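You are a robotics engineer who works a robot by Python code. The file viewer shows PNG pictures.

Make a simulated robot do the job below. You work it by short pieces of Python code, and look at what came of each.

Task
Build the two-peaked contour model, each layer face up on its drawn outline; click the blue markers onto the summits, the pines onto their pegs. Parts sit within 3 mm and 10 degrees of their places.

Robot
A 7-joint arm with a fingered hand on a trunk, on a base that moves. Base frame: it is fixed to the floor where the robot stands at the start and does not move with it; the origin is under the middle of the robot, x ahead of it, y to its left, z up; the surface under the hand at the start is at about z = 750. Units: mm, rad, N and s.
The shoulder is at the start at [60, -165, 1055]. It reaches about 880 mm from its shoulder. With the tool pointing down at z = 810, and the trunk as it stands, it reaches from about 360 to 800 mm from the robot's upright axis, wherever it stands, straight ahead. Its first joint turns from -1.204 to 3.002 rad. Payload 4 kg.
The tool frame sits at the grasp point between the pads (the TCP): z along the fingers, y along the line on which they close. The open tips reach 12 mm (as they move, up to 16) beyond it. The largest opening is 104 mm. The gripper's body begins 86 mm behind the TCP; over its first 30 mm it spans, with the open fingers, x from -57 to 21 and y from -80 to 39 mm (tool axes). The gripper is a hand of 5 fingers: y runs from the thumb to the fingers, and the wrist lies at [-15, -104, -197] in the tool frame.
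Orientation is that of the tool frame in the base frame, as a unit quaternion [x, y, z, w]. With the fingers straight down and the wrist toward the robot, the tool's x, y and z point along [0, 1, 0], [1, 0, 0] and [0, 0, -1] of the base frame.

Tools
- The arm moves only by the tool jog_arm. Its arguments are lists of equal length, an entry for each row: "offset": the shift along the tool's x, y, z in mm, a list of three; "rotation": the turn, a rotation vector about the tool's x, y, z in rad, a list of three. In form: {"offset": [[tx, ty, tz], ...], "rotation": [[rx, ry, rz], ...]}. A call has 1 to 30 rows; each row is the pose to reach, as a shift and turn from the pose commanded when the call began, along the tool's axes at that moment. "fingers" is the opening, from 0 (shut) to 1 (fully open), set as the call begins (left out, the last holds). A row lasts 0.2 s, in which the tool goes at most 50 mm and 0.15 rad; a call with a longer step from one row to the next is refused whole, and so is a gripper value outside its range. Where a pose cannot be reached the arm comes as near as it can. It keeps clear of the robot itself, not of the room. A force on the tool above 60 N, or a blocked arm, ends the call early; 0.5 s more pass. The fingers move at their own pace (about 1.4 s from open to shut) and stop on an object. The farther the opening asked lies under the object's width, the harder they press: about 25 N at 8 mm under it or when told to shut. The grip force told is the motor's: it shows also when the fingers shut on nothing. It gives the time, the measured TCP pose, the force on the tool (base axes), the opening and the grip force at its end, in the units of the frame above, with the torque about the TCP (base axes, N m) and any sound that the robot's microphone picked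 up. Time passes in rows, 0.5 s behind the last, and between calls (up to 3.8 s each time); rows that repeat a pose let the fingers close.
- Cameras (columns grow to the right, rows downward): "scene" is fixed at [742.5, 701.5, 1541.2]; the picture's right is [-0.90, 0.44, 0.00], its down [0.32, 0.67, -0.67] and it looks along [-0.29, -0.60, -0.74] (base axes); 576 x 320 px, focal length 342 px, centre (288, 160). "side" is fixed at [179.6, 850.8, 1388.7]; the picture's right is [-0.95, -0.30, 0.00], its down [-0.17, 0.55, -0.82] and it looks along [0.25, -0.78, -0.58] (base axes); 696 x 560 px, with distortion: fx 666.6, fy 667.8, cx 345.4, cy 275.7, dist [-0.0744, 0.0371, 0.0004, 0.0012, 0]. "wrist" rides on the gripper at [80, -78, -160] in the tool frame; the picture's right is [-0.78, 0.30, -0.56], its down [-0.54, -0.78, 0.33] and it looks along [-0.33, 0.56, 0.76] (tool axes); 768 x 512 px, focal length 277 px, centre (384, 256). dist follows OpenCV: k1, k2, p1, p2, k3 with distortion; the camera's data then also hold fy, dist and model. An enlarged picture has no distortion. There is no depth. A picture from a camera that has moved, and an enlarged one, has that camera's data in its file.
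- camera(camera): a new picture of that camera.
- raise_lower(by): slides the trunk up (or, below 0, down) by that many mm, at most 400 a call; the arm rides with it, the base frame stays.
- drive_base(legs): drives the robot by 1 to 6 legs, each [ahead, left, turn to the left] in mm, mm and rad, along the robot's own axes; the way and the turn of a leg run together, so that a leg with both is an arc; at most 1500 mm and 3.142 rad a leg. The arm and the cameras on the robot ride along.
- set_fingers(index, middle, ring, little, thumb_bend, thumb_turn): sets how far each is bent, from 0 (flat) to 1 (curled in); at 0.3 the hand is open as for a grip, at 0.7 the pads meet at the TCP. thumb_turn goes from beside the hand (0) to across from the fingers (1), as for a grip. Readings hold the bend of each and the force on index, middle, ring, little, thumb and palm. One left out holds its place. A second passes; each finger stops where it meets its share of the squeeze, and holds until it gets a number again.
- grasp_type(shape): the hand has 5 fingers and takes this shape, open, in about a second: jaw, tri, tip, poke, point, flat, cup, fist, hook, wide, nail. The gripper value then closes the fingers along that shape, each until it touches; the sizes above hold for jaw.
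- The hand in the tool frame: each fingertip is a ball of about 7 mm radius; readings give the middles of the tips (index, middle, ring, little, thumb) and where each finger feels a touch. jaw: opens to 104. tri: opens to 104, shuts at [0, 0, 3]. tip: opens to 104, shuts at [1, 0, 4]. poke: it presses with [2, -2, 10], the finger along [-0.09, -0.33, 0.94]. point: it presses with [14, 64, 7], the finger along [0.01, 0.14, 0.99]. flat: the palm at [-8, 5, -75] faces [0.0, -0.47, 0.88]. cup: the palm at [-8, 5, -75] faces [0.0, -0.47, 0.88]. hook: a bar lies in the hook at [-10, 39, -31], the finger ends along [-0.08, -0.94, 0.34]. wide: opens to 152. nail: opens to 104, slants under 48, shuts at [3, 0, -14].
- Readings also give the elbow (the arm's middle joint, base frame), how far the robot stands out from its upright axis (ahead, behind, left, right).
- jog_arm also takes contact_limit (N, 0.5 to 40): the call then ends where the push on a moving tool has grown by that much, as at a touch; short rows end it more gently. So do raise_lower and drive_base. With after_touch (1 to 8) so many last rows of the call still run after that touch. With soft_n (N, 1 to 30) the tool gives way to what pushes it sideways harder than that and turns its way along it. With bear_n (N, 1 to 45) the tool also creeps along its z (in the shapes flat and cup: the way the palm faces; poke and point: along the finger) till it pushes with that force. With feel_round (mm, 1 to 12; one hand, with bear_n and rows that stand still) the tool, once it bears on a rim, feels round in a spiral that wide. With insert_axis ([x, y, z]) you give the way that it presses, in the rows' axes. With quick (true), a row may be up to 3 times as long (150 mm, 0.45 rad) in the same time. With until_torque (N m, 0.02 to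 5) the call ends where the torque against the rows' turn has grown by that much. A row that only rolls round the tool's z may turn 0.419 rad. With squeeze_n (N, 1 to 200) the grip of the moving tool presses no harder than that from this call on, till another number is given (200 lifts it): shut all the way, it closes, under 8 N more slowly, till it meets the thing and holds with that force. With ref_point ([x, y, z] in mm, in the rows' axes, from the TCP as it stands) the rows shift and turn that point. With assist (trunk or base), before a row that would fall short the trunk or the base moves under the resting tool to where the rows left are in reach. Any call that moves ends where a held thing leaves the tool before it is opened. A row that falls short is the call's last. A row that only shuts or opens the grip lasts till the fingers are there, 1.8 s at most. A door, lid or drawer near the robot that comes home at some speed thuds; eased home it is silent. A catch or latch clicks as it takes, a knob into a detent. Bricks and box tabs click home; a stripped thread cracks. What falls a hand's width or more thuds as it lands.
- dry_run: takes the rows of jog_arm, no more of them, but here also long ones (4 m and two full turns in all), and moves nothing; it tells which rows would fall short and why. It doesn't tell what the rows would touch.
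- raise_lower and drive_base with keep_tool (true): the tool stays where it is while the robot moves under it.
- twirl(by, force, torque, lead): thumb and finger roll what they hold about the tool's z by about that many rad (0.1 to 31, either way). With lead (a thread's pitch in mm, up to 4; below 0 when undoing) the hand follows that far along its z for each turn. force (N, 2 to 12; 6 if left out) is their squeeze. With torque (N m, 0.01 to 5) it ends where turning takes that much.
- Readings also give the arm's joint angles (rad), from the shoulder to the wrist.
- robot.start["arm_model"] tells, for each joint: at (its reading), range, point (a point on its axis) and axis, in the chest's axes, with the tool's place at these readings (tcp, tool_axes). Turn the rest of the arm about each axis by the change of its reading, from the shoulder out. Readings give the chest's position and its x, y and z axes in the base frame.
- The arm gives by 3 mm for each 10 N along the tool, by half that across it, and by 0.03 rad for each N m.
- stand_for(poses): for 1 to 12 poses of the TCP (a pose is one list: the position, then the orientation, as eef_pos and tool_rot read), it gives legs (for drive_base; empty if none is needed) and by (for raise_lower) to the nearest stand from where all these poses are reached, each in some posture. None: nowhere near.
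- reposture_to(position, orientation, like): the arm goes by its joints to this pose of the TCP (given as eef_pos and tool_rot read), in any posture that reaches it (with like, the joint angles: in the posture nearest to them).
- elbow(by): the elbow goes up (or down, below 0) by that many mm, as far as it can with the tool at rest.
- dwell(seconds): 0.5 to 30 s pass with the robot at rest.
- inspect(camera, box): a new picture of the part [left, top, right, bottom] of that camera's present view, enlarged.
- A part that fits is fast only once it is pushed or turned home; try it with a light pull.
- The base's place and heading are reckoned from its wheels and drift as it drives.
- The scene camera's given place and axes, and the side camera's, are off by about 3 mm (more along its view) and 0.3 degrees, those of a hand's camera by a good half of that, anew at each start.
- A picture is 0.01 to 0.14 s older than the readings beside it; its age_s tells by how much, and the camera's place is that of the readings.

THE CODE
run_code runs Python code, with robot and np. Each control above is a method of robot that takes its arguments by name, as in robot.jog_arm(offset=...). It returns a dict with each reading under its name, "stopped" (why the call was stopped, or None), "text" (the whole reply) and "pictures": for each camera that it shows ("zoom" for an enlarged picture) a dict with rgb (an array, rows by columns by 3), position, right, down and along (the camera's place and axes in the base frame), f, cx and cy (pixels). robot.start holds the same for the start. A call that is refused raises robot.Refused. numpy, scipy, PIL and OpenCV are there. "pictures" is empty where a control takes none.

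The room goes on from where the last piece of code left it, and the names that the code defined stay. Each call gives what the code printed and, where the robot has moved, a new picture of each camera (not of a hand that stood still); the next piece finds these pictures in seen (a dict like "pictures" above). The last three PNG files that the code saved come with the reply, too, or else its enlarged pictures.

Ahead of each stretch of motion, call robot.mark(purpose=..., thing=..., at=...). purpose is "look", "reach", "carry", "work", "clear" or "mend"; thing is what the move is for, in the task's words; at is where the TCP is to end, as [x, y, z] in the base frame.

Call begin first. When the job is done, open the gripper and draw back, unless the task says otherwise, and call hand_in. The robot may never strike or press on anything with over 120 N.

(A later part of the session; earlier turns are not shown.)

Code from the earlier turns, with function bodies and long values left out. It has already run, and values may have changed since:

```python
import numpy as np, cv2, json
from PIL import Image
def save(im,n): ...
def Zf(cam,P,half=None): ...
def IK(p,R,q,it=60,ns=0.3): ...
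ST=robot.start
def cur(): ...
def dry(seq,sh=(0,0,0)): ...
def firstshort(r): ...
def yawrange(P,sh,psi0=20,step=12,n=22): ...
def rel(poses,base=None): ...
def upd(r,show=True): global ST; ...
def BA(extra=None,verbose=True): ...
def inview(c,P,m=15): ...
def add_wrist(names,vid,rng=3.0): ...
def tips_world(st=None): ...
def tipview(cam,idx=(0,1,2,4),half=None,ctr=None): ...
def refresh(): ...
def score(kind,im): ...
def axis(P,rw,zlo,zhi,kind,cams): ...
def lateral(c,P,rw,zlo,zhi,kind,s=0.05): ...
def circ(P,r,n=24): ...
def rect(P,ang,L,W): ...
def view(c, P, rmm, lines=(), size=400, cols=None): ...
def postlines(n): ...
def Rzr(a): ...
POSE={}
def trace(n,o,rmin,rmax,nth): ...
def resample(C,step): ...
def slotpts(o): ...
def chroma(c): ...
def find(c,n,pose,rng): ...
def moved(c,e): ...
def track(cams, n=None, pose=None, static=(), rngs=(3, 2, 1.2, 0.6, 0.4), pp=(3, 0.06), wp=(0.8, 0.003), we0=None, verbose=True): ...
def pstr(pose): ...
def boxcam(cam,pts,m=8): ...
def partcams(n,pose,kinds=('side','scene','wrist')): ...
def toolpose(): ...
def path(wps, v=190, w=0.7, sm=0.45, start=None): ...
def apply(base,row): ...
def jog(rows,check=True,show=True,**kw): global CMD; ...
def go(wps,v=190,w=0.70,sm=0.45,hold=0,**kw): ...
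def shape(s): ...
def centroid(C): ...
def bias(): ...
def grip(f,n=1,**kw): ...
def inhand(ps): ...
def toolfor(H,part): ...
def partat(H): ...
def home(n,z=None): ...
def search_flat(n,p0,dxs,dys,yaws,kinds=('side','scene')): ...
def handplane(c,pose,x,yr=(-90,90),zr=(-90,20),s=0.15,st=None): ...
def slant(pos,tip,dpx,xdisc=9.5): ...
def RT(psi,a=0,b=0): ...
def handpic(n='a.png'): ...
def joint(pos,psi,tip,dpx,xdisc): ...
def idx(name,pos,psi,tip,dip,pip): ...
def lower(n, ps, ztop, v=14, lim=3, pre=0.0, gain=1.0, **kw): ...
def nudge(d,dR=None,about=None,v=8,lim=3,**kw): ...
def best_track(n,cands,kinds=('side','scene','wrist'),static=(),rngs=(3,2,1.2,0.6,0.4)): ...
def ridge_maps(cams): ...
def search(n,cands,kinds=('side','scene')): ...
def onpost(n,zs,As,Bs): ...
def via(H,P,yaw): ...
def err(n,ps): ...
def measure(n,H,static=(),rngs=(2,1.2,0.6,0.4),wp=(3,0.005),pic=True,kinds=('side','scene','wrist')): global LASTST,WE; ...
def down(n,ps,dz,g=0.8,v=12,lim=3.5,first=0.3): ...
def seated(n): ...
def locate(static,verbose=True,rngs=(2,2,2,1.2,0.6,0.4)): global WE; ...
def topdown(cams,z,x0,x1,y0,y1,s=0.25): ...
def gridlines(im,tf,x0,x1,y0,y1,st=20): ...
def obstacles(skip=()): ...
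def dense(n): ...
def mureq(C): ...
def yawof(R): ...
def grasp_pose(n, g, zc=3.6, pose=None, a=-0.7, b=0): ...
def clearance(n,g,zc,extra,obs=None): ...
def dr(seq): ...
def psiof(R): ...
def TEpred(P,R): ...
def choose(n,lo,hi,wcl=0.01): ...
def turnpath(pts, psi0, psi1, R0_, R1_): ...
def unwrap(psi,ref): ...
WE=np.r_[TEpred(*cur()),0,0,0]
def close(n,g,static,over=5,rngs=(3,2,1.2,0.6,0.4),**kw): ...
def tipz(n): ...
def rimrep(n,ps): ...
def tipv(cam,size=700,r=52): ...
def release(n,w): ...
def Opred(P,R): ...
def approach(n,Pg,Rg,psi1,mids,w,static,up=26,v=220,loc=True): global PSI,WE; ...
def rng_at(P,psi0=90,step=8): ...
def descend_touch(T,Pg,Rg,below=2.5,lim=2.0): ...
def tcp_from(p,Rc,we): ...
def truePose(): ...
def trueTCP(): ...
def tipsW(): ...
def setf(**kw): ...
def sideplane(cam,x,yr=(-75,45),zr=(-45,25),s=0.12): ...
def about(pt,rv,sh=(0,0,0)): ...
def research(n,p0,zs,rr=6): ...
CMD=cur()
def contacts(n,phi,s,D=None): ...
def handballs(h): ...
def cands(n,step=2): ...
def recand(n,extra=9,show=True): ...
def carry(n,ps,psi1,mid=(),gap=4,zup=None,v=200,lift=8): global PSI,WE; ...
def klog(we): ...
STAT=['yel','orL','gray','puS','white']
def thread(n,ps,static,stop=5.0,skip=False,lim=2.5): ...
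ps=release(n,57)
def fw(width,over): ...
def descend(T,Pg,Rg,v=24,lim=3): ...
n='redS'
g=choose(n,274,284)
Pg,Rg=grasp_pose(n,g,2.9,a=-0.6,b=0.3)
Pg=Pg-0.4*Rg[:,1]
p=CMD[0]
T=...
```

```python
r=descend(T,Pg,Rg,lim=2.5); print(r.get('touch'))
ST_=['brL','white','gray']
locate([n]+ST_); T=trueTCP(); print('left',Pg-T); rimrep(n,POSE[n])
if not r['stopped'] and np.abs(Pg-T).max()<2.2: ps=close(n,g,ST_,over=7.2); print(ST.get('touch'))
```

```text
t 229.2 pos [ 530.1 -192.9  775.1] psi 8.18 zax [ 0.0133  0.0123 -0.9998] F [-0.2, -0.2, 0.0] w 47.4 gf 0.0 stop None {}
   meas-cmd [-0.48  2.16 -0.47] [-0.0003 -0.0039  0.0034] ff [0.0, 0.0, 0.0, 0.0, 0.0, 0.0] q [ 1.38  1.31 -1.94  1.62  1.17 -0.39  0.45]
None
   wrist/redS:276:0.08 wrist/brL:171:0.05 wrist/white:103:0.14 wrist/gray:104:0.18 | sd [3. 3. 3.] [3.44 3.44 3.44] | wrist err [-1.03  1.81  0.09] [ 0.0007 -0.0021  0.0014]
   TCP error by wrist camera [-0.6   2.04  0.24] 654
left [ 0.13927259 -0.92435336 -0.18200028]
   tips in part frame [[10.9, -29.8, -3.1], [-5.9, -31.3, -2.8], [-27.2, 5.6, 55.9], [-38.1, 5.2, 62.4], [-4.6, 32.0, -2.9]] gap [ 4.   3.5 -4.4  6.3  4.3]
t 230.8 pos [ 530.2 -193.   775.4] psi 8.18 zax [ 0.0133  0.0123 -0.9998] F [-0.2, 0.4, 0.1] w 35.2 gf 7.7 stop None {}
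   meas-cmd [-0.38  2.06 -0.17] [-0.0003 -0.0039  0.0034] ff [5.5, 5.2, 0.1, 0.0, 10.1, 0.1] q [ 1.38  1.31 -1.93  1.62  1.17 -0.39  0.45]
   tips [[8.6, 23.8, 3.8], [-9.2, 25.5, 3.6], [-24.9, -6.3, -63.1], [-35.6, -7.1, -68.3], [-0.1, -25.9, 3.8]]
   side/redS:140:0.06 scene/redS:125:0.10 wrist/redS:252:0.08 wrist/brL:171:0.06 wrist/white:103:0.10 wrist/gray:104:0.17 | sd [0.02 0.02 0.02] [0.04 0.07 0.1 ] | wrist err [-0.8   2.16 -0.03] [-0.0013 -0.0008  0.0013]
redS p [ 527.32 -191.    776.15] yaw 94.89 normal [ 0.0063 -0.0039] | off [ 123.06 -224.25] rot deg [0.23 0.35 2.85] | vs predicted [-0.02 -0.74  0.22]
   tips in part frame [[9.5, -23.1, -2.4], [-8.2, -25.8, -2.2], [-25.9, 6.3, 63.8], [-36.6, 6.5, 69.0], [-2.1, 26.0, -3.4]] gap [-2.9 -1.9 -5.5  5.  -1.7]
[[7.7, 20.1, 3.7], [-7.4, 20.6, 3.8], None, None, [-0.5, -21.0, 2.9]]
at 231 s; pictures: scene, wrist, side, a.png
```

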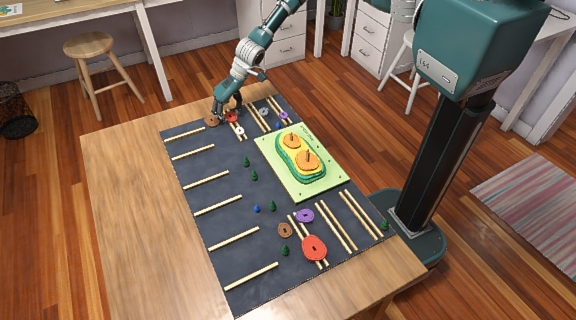

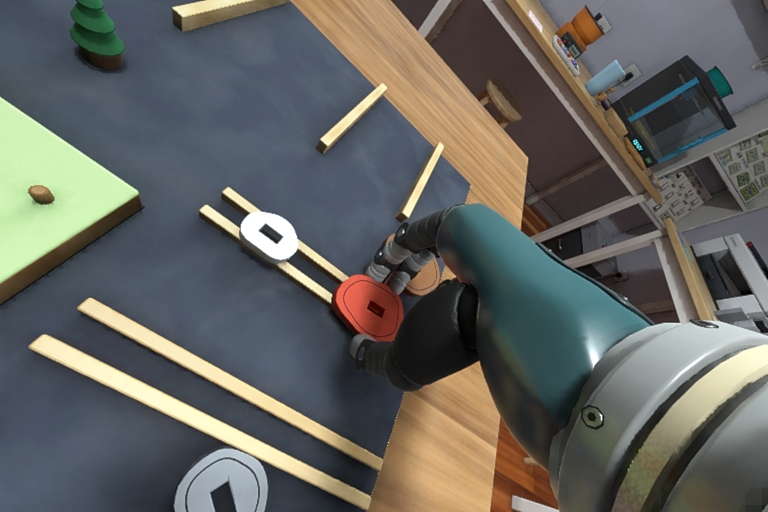

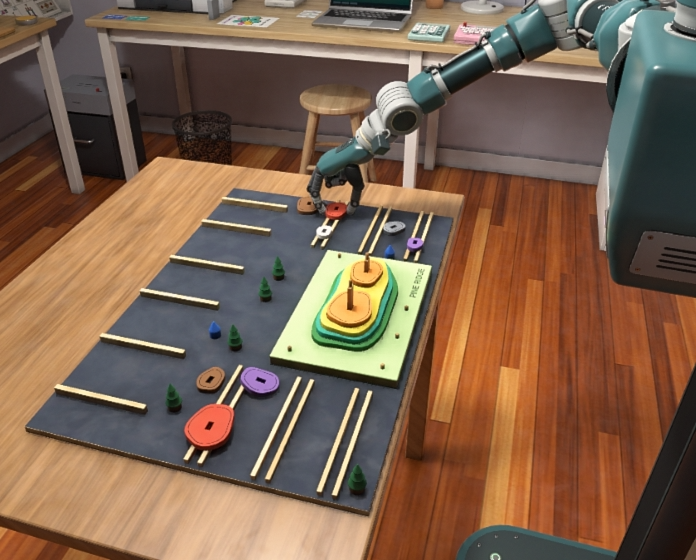

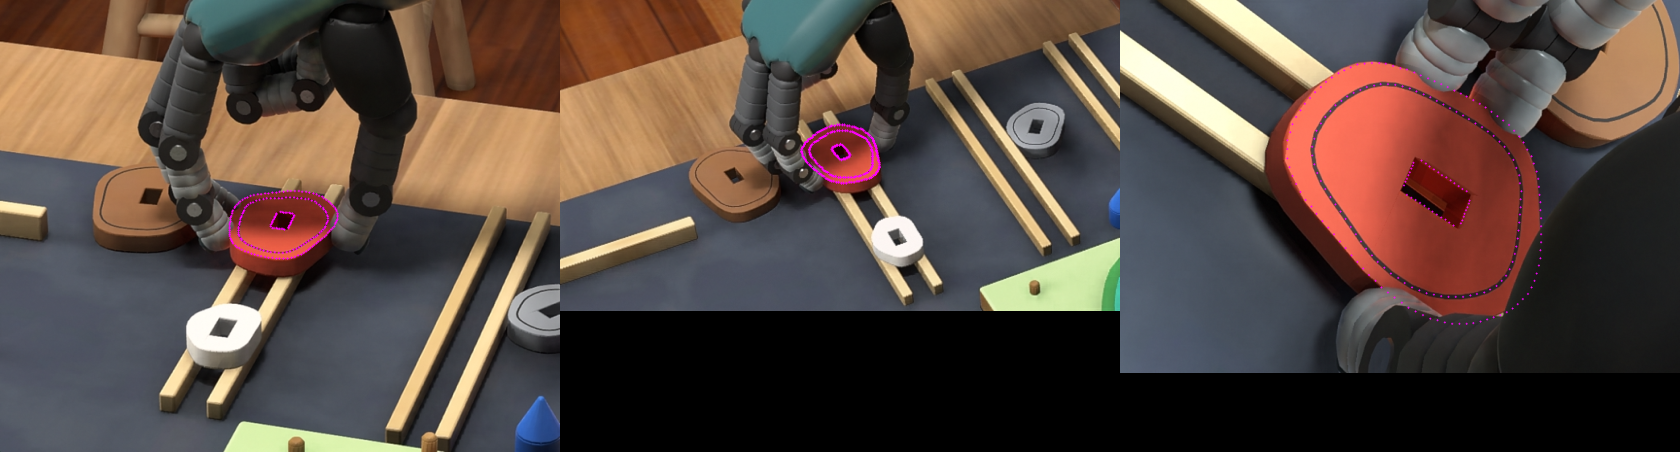

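```python
def npts(n): return sum(len(v) for k,v in LASTST.items() if k[1]==n)
def place(n,ps,psi1,mid,static,wopen,stop=5.0,**kw):
    H=carry(n,ps,psi1,mid=mid,**kw)
    if ST['stopped']: print('carry stopped'); return None,False
    ps=measure(n,H,static=static,rngs=(3,3,2,1.2,0.6,0.4)); Image.open('a.png').save('b.png'); rimrep(n,ps)
    e,a=err(n,ps)
    if npts(n)<200 or np.abs(e).max()>4 or np.abs(a).max()>6: print('check hover'); return ps,False
    ps,ok=thread(n,ps,static,stop=stop); e,a=err(n,ps)
    if not ok or ps[0][2]-home(n)[0][2]>stop+2 or np.abs(a).max()>5 or npts(n)<120: print('check before release'); return ps,False
    ps=release(n,wopen)
    save(np.hstack([view(Zf('side',ps[0]),ps[0],45,size=500),view(Zf('scene',ps[0]),ps[0],45,size=500),view(moved(Zf('wrist',ps[0],90),WE),ps[0],45,size=500)]),'c.png')
    return ps,True
STAT=['yel','orL','orS','puL','brS','puS']
ps,ok=place(n,ps,5,[([475,-95,850],0.5)],STAT,52)
```

```text
t 233.6 pos [405.1  31.9 852.2] psi 5.51 zax [ 0.0196  0.0038 -0.9998] F [-0.6, 0.3, -0.8] w 34.8 gf 7.7 stop None {}
   meas-cmd [-1.08  1.64  0.44] [ 0.0005 -0.0011  0.003 ] ff [3.8, 3.5, 0.0, 0.0, 7.0, 0.0] q [ 1.35  1.21 -1.86  2.43  0.45 -1.14  1.43]
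   side/redS:79:0.04 scene/redS:44:0.10 wrist/redS:326:0.04 wrist/yel:203:0.17 wrist/orS:317:0.04 wrist/orL:682:0.08 wrist/puL:272:0.30 wrist/brS:295:0.08 wrist/puS:103:0.10 | sd [0.01 0.02 0.02] [0.04 0.07 0.08] | wrist err [ 0.96  0.53 -0.35] [ 0.0001 -0.0011 -0.0009]
redS p [403.88  34.34 851.6 ] yaw 91.43 normal [0.0025 0.0022] | off [-0.35  1.04] rot deg [-0.13  0.14 -0.61] | vs predicted [ 0.66 -0.74 -0.72]
   tips in part frame [[10.6, -24.6, -2.4], [-7.7, -26.0, -1.6], [-25.7, 4.0, 66.1], [-38.5, 4.0, 71.5], [-2.3, 25.9, -3.0]] gap [-1.2 -1.8 -6.1  6.6 -1.8]
t 235.4 pos [404.4  32.  839.4] psi 5.91 zax [ 0.0196  0.0038 -0.9998] F [0.5, -0.1, -0.6] w 34.9 gf 7.5 stop None {}
   meas-cmd [-2.15  2.78  0.26] [-0.0018  0.0014 -0.0007] ff [3.9, 3.6, 0.1, 0.0, 7.1, 0.0] q [ 1.32  1.2  -1.87  2.4   0.41 -1.11  1.43]
    [[8.5, 19.4, 4.4], [-8.0, 20.8, 3.6], None, None, [-1.3, -20.9, 3.0]]
   side/redS:84:0.05 scene/redS:41:0.08 wrist/redS:359:0.06 wrist/yel:205:0.17 wrist/orL:528:0.10 wrist/orS:257:0.04 wrist/puL:283:0.29 wrist/brS:284:0.07 wrist/puS:103:0.09 | sd [0.02 0.02 0.02] [0.04 0.08 0.09] | wrist err [ 0.03  2.09 -0.07] [-0.0007 -0.     -0.0011]
redS p [403.78  32.97 838.88] yaw 92.01 normal [ 0.0077 -0.0005] | off [-0.49 -0.3 ] rot deg [ 0.03  0.44 -0.03] | vs predicted [-0.43 -0.31 -0.1 ]
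t 237.7 pos [404.8  31.1 821.9] psi 5.84 zax [ 0.0268  0.0028 -0.9996] F [1.1, 0.5, 0.4] w 35.3 gf 7.9 stop None {}
   meas-cmd [-2.09  1.63  0.74] [-0.0024  0.0004 -0.0024] ff [3.8, 4.2, 0.0, 0.1, 7.2, 0.0] q [ 1.27  1.18 -1.88  2.38  0.34 -1.1   1.47]
    [[7.1, 18.5, 4.0], [-7.9, 19.9, 3.9], None, None, [-0.9, -20.9, 2.8]]
   side/redS:64:0.07 scene/redS:32:0.10 wrist/redS:303:0.05 wrist/yel:184:0.17 wrist/orL:664:0.09 wrist/orS:114:0.22 wrist/puL:313:0.30 wrist/brS:277:0.07 wrist/puS:103:0.11 | sd [0.02 0.02 0.03] [0.04 0.09 0.08] | wrist err [ 0.04  0.8  -0.3 ] [-0.0022 -0.0008 -0.0012]
redS p [403.9   33.18 820.75] yaw 92.63 normal [-0.0085  0.0184] | off [-0.24 -0.25] rot deg [-1.06 -0.48  0.59] | vs predicted [-0.22 -0.04 -0.13]
   tips in part frame [[9.4, -24.0, -2.4], [-7.7, -26.0, -1.9], [-26.4, 3.9, 65.7], [-39.2, 4.0, 70.9], [-1.6, 25.8, -3.0]] gap [-2.  -1.8 -5.4  7.4 -1.8]
t 239.3 pos [404.8  30.8 821.9] psi 5.84 zax [ 0.0268  0.0028 -0.9996] F [0.3, 0.3, 0.0] w 50.4 gf 0.0 stop None {}
   meas-cmd [-2.09  1.33  0.74] [-0.0024  0.0004 -0.0024] ff [0.1, 0.1, 0.1, 0.0, 0.0, 0.0] q [ 1.27  1.19 -1.88  2.38  0.34 -1.1   1.47]
   tips [[8.8, 31.9, 4.0], [-9.0, 31.8, 3.8], [-24.5, -6.2, -57.1], [-36.7, -7.7, -62.6], [0.0, -34.5, 2.5]]
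   side/redS:85:0.05 scene/redS:38:0.10 | sd [0.05 0.09 0.07] [0.07 0.23 0.35] | wrist err [0. 0. 0.] [0. 0. 0.]
seated? redS dz -0.18 off [-0.01 -0.49] rot [ 0.12 -0.12  0.52]
at 239 s; pictures: scene, wrist, side, b.png, a.png, c.png
```

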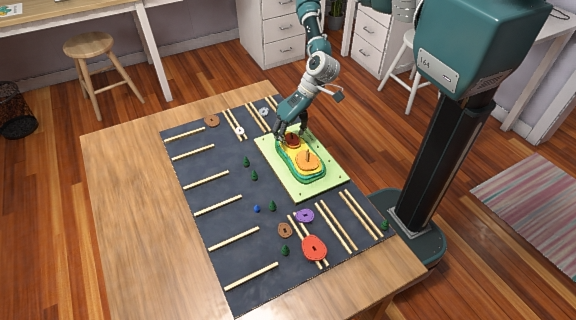

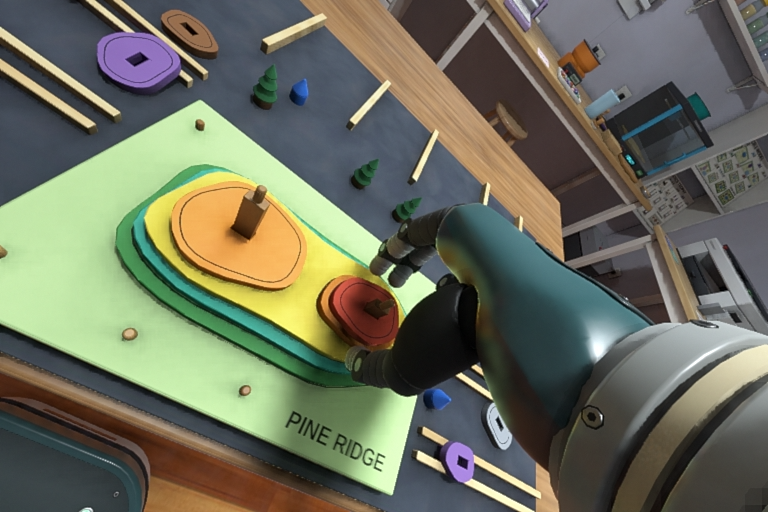

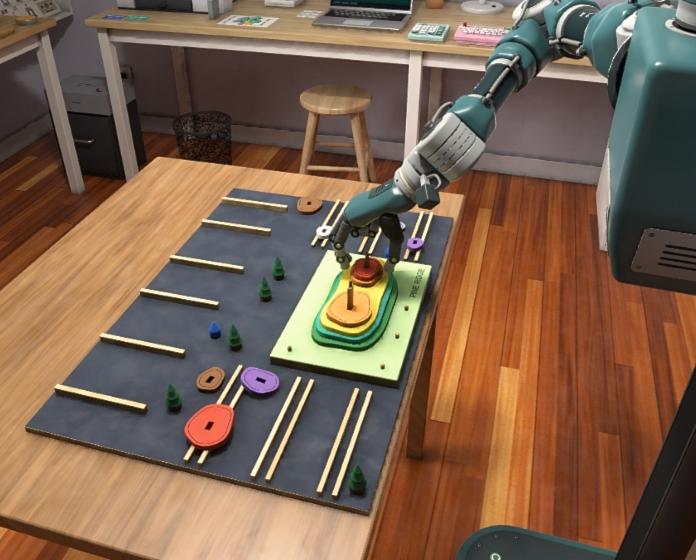

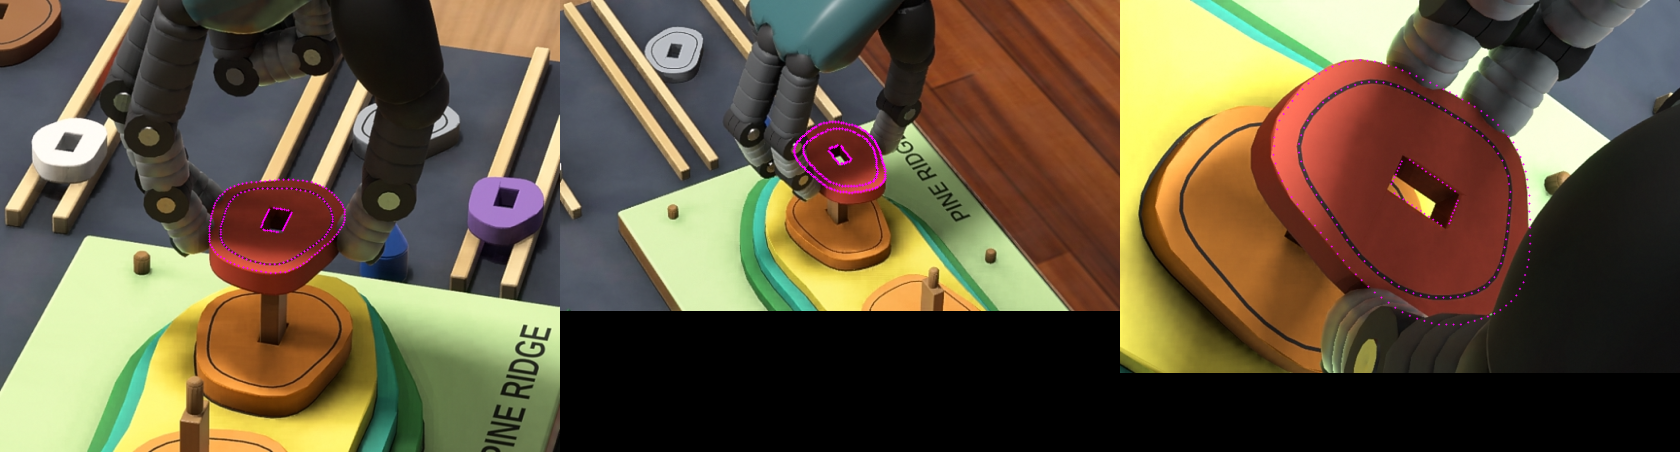

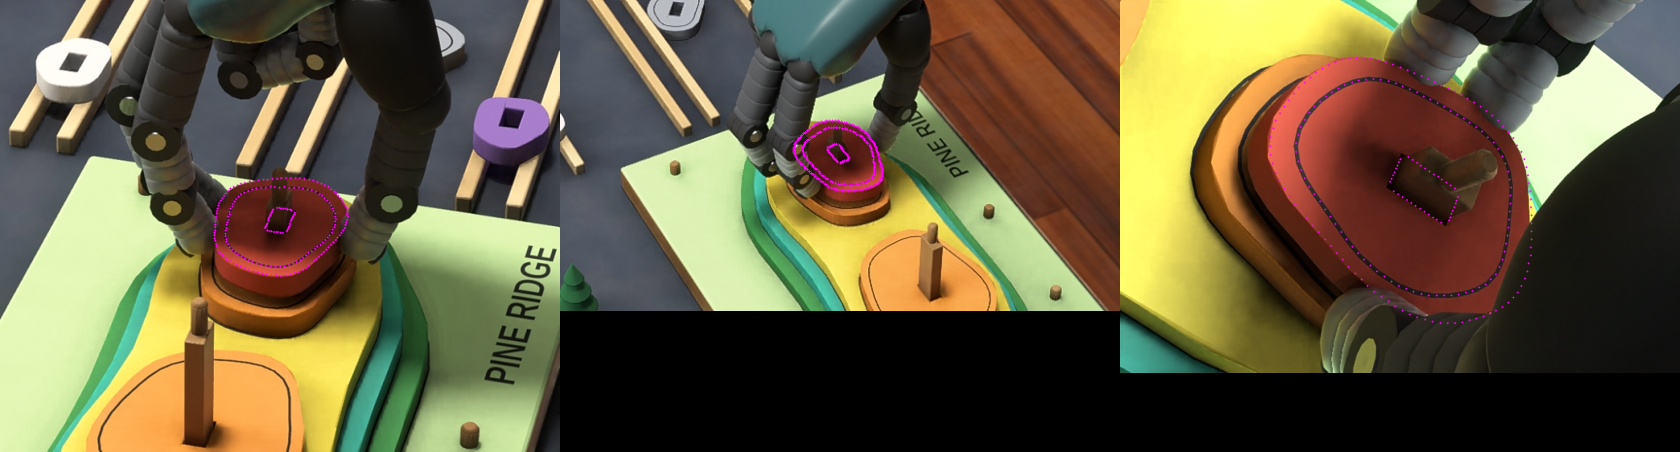

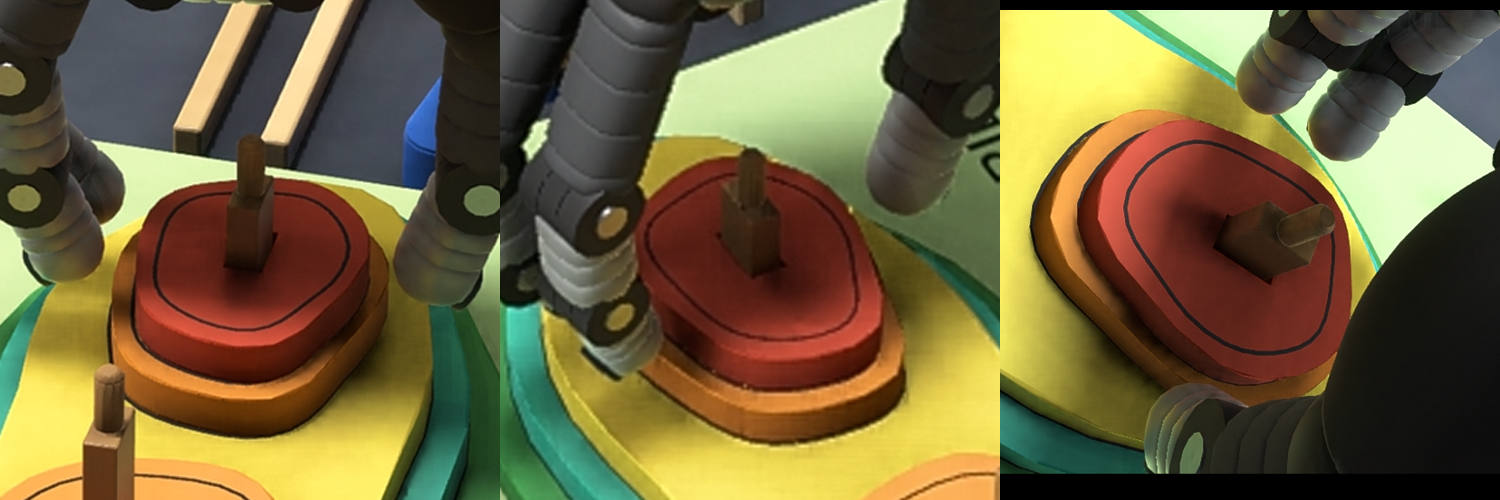

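```python
def pick(n,g,zc,psi1,mids,static,extra=10,over=6.8,a=-0.6,b=0.3):
    global Pg,Rg
    Pg,Rg=grasp_pose(n,g,zc,a=a,b=b)
    T=approach(n,Pg,Rg,psi1,mids,g['w']+extra,[n]+static,up=24)
    if ST['stopped'] or np.abs(Pg-T+[0,0,24]).max()>6: print('check approach'); return None
    r=descend(T,Pg,Rg,lim=2.5)
    locate([n]+static); T=trueTCP(); print('left',Pg-T); rimrep(n,POSE[n])
    if r['stopped'] or np.abs(Pg-T).max()>2.3: print('check before closing',r.get('touch')); return None
    ps=close(n,g,static,over=over); print(ST.get('touch')); return ps
n='redL'; g=choose(n,264,272); p=CMD[0]
ps=pick(n,g,3.5,0,[(p+[0,0,32],0,150),(p+[14,20,54],0.1),([450,130,880],0.4),([490,290,845],0.8)],['brS','puL'],extra=11)
```

```text
redL {'phi': 266.0, 's': -4.0, 'dy': -0.26, 'mu': 0.01, 'w': 55.18, 'yc': 0.17, 'nt': 0.27, 'ni': -9.07, 'nm': 9.61, 'cl': (np.float64(14.9), np.str_('pine1'))}
t 242.4 pos [509.1 374.5 798.4] psi -1.95 zax [ 0.0086  0.0055 -0.9999] F [-0.2, -0.6, -0.4] w 65.9 gf 0.1 stop None {}
   meas-cmd [-0.88  3.72 -0.78] [0.0006 0.0021 0.0027] ff [0.0, 0.0, 0.0, 0.1, 0.1, 0.1] q [ 1.26  0.   -1.76  1.52  0.6  -1.44  1.73]
   wrist/redL:237:0.06 wrist/puL:166:0.04 | sd [3. 3. 3.] [3.44 3.44 3.44] | wrist err [ 0.52 -1.23  0.43] [-0.0007 -0.0003  0.0034]
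   TCP error by wrist camera [ 0.84 -1.08  0.5 ] 403
   to go [ -0.65  -1.59 -22.51] [[9.0, 38.9, 3.7], [-9.8, 40.9, 3.9], [-25.4, -6.1, -55.4], [-35.6, -9.2, -61.8], [-0.2, -41.2, 3.4]]
t 244.1 pos [508.1 371.5 775.2] psi -2.43 zax [ 0.0072  0.0069 -1.    ] F [-0.9, -0.3, -0.1] w 65.9 gf 0.1 stop None {}
   meas-cmd [-1.22  2.31 -1.47] [ 0.001   0.0051 -0.0006] ff [0.1, 0.0, 0.1, 0.1, 0.0, 0.0] q [ 1.23  0.   -1.78  1.5   0.57 -1.41  1.74]
   wrist/redL:232:0.06 wrist/puL:165:0.04 | sd [3. 3. 3.] [3.44 3.44 3.44] | wrist err [-0.21 -0.6   0.61] [-0.0005 -0.0015  0.0023]
   TCP error by wrist camera [ 0.21 -0.52  0.76] 397
left [ 0.60447482  0.98589737 -0.30539944]
   tips in part frame [[9.2, -39.2, -2.8], [-9.7, -39.9, -3.1], [-22.1, 8.6, 55.8], [-32.1, 12.5, 62.1], [5.8, 41.3, -3.2]] gap [  4.3   6.4 -20.2 -10.9   6.6]
t 245.9 pos [507.9 371.8 774.7] psi -2.43 zax [ 0.0072  0.0069 -1.    ] F [-0.7, 1.7, 0.2] w 49.0 gf 4.9 stop None {}
   meas-cmd [-1.42  2.61 -1.97] [ 0.001   0.0051 -0.0006] ff [4.2, 3.5, 0.0, 0.0, 7.2, 0.0] q [ 1.22  0.   -1.78  1.5   0.57 -1.41  1.74]
   tips [[9.1, 30.9, 3.8], [-8.9, 31.0, 4.0], [-25.2, -7.2, -62.2], [-36.4, -6.6, -68.2], [-0.1, -33.6, 2.8]]
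   side/redL:175:0.04 scene/redL:89:0.07 wrist/redL:203:0.04 wrist/puL:171:0.04 | sd [0.02 0.03 0.04] [0.05 0.06 0.1 ] | wrist err [-0.26 -0.43  0.39] [-0.0012 -0.0026  0.0014]
redL p [505.49 369.27 776.12] yaw 91.27 normal [-0.0019  0.007 ] | off [104.75 239.27] rot deg [-0.4  -0.11 -0.77] | vs predicted [-1.5   0.73  0.2 ]
   tips in part frame [[9.7, -32.6, -3.6], [-8.3, -31.6, -4.0], [-22.9, 8.1, 61.8], [-34.2, 8.2, 67.7], [4.5, 32.4, -3.1]] gap [ -2.3  -2.  -20.4 -10.3  -2.4]
[[7.4, 27.0, 4.1], [-8.2, 26.5, 3.8], None, None, [1.4, -29.0, 3.6]]
at 246 s; pictures: scene, wrist, side, a.png
```

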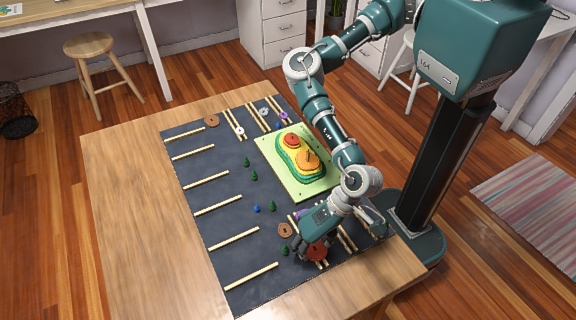

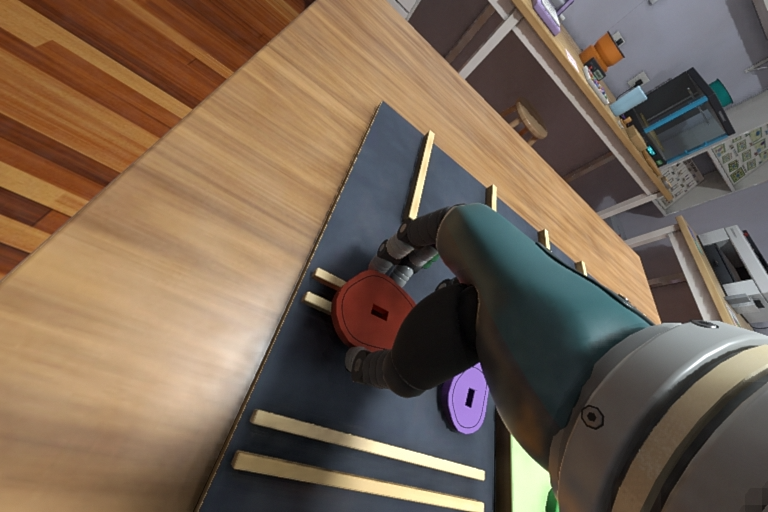

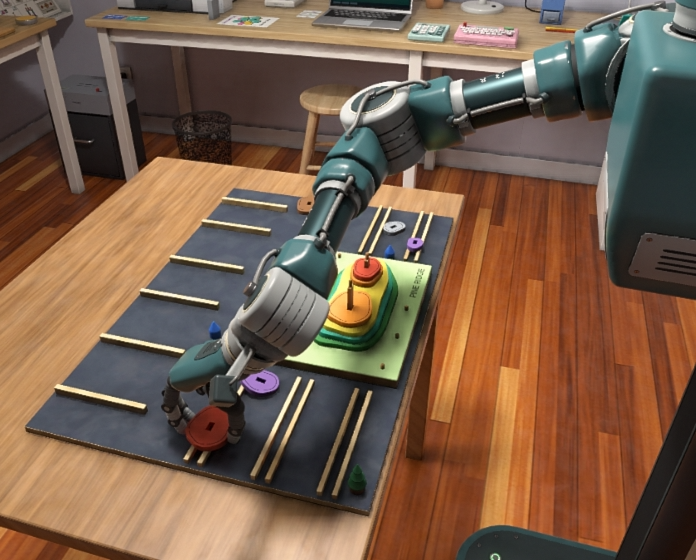

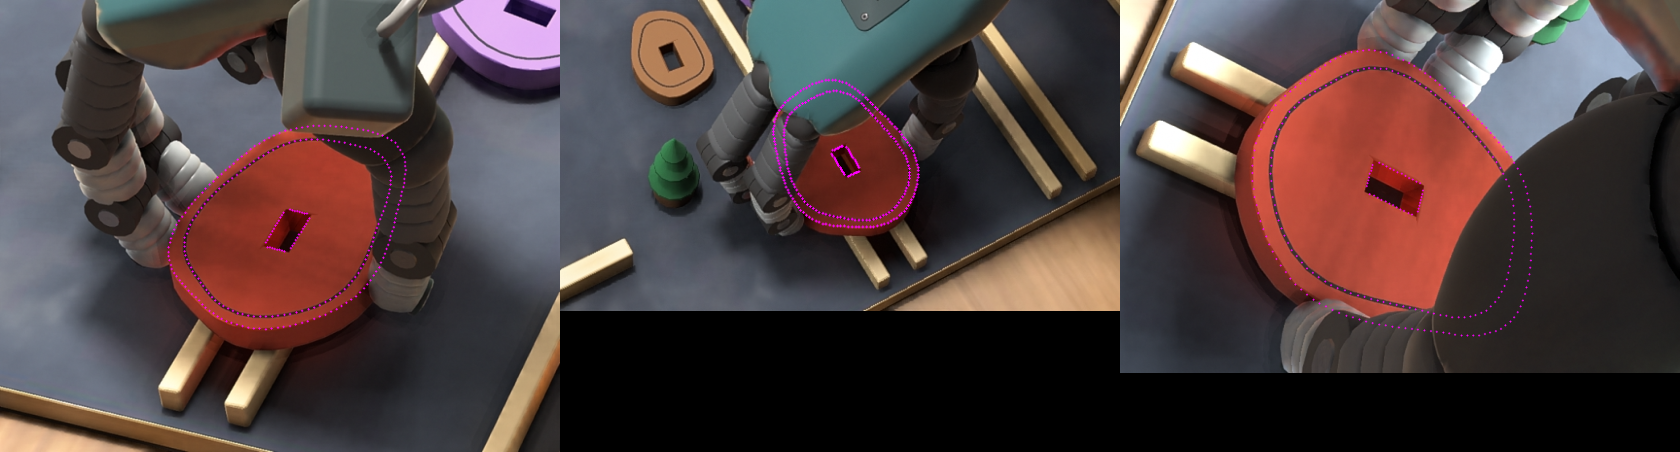

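```python
STAT=['yel','orL','orS','redS','brS','puL','puS']
ps,ok=place(n,ps,0,[([465,280,858],0.5)],STAT,64,stop=4.0)
```

```text
t 249.0 pos [402.1 132.  866.3] psi -1.46 zax [ 0.0072  0.007  -0.9999] F [0.2, 0.3, -0.5] w 49.6 gf 7.1 stop None {}
   meas-cmd [-1.72  1.82 -0.38] [-0.0042  0.0003  0.0014] ff [3.6, 3.5, 0.0, 0.1, 7.1, 0.0] q [ 1.37  0.78 -1.81  2.41  0.54 -1.53  1.76]
   side/redL:167:0.07 scene/redL:78:0.08 wrist/redL:448:0.03 wrist/yel:140:0.24 wrist/orL:344:0.09 wrist/orS:32:0.20 wrist/redS:46:0.07 wrist/brS:197:0.06 wrist/puL:268:0.23 wrist/puS:105:0.07 | sd [0.02 0.02 0.02] [0.03 0.04 0.07] | wrist err [0.08 0.55 0.66] [ 0.0016  0.0042 -0.0007]
redL p [400.43 131.04 867.72] yaw 92.18 normal [0.0027 0.0075] | off [-0.35  1.04] rot deg [-0.43  0.15  0.14] | vs predicted [-0.88  0.07  0.16]
   tips in part frame [[9.7, -33.7, -3.6], [-8.1, -31.5, -3.9], [-22.9, 5.5, 65.3], [-35.8, 6.4, 69.0], [4.7, 32.5, -3.1]] gap [ -1.2  -2.2 -21.8  -8.8  -2.3]
t 250.8 pos [402.7 131.2 853.1] psi -1.46 zax [ 0.0087  0.014  -0.9999] F [-0.3, 0.2, 0.3] w 49.6 gf 6.8 stop None {}
   meas-cmd [-1.45  2.11 -0.84] [-0.0046  0.0015  0.0038] ff [3.6, 3.6, 0.0, 0.0, 7.0, 0.0] q [ 1.34  0.79 -1.82  2.4   0.49 -1.51  1.76]
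    [[7.8, 26.8, 3.2], [-8.2, 27.0, 3.7], None, None, [0.9, -27.6, 3.1]]
   side/redL:169:0.07 scene/redL:76:0.09 wrist/redL:421:0.04 wrist/yel:130:0.23 wrist/orL:297:0.05 wrist/orS:40:0.16 wrist/redS:84:0.08 wrist/brS:201:0.06 wrist/puL:265:0.24 wrist/puS:104:0.08 | sd [0.02 0.02 0.02] [0.03 0.04 0.08] | wrist err [-1.02  0.37  0.66] [ 0.0013 -0.     -0.0008]
redL p [400.46 130.07 854.99] yaw 91.96 normal [ 0.0009 -0.0001] | off [-0.31  0.12] rot deg [ 0.01  0.05 -0.08] | vs predicted [-0.3   0.12  0.  ]
t 254.3 pos [402.8 130.8 818.2] psi -1.46 zax [ 0.0087  0.014  -0.9999] F [0.6, 1.2, -0.4] w 49.6 gf 6.8 stop None {}
   meas-cmd [-1.59  1.81 -0.64] [-0.0045  0.0022  0.0027] ff [3.9, 3.5, 0.0, 0.0, 7.0, 0.0] q [ 1.27  0.78 -1.88  2.34  0.39 -1.47  1.78]
    [[8.3, 27.8, 4.3], [-8.0, 27.0, 3.5], None, None, [0.5, -28.0, 2.8]]
   side/redL:157:0.07 scene/redL:73:0.09 wrist/redL:297:0.04 wrist/yel:97:0.15 wrist/orL:128:0.21 wrist/redS:30:0.19 wrist/orS:20:0.07 wrist/brS:210:0.11 wrist/puL:292:0.12 wrist/puS:32:0.38 | sd [0.02 0.03 0.03] [0.03 0.05 0.1 ] | wrist err [ 1.1  -0.05  0.8 ] [ 0.0029  0.0043 -0.0007]
redL p [400.54 129.42 819.3 ] yaw 91.65 normal [ 0.0001 -0.0003] | off [-0.22 -0.52] rot deg [ 0.01  0.01 -0.39] | vs predicted [-0.16 -0.55 -0.59]
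   tips in part frame [[10.1, -33.5, -3.4], [-7.8, -31.4, -3.7], [-23.0, 5.2, 65.5], [-35.9, 5.9, 69.2], [4.5, 32.6, -2.7]] gap [ -1.4  -2.3 -21.6  -8.7  -2.1]
t 255.8 pos [402.8 130.4 818.3] psi -1.46 zax [ 0.0115  0.014  -0.9998] F [0.2, -0.7, 0.7] w 62.5 gf 0.0 stop None {}
   meas-cmd [-1.59  1.41 -0.54] [-0.0046 -0.0006  0.0027] ff [0.0, 0.0, 0.0, 0.1, 0.1, 0.0] q [ 1.27  0.78 -1.88  2.34  0.39 -1.47  1.78]
   tips [[8.4, 38.2, 4.5], [-9.4, 38.6, 4.1], [-25.5, -6.2, -57.9], [-37.3, -7.6, -63.3], [-1.0, -40.3, 3.2]]
   side/redL:161:0.04 scene/redL:91:0.05 | sd [0.02 0.04 0.03] [0.03 0.06 0.1 ] | wrist err [0. 0. 0.] [0. 0. 0.]
seated? redL dz -0.13 off [-0.41 -0.11] rot [-0.02 -0.05 -0.32]
at 256 s; pictures: scene, wrist, side, b.png, a.png, c.png
```

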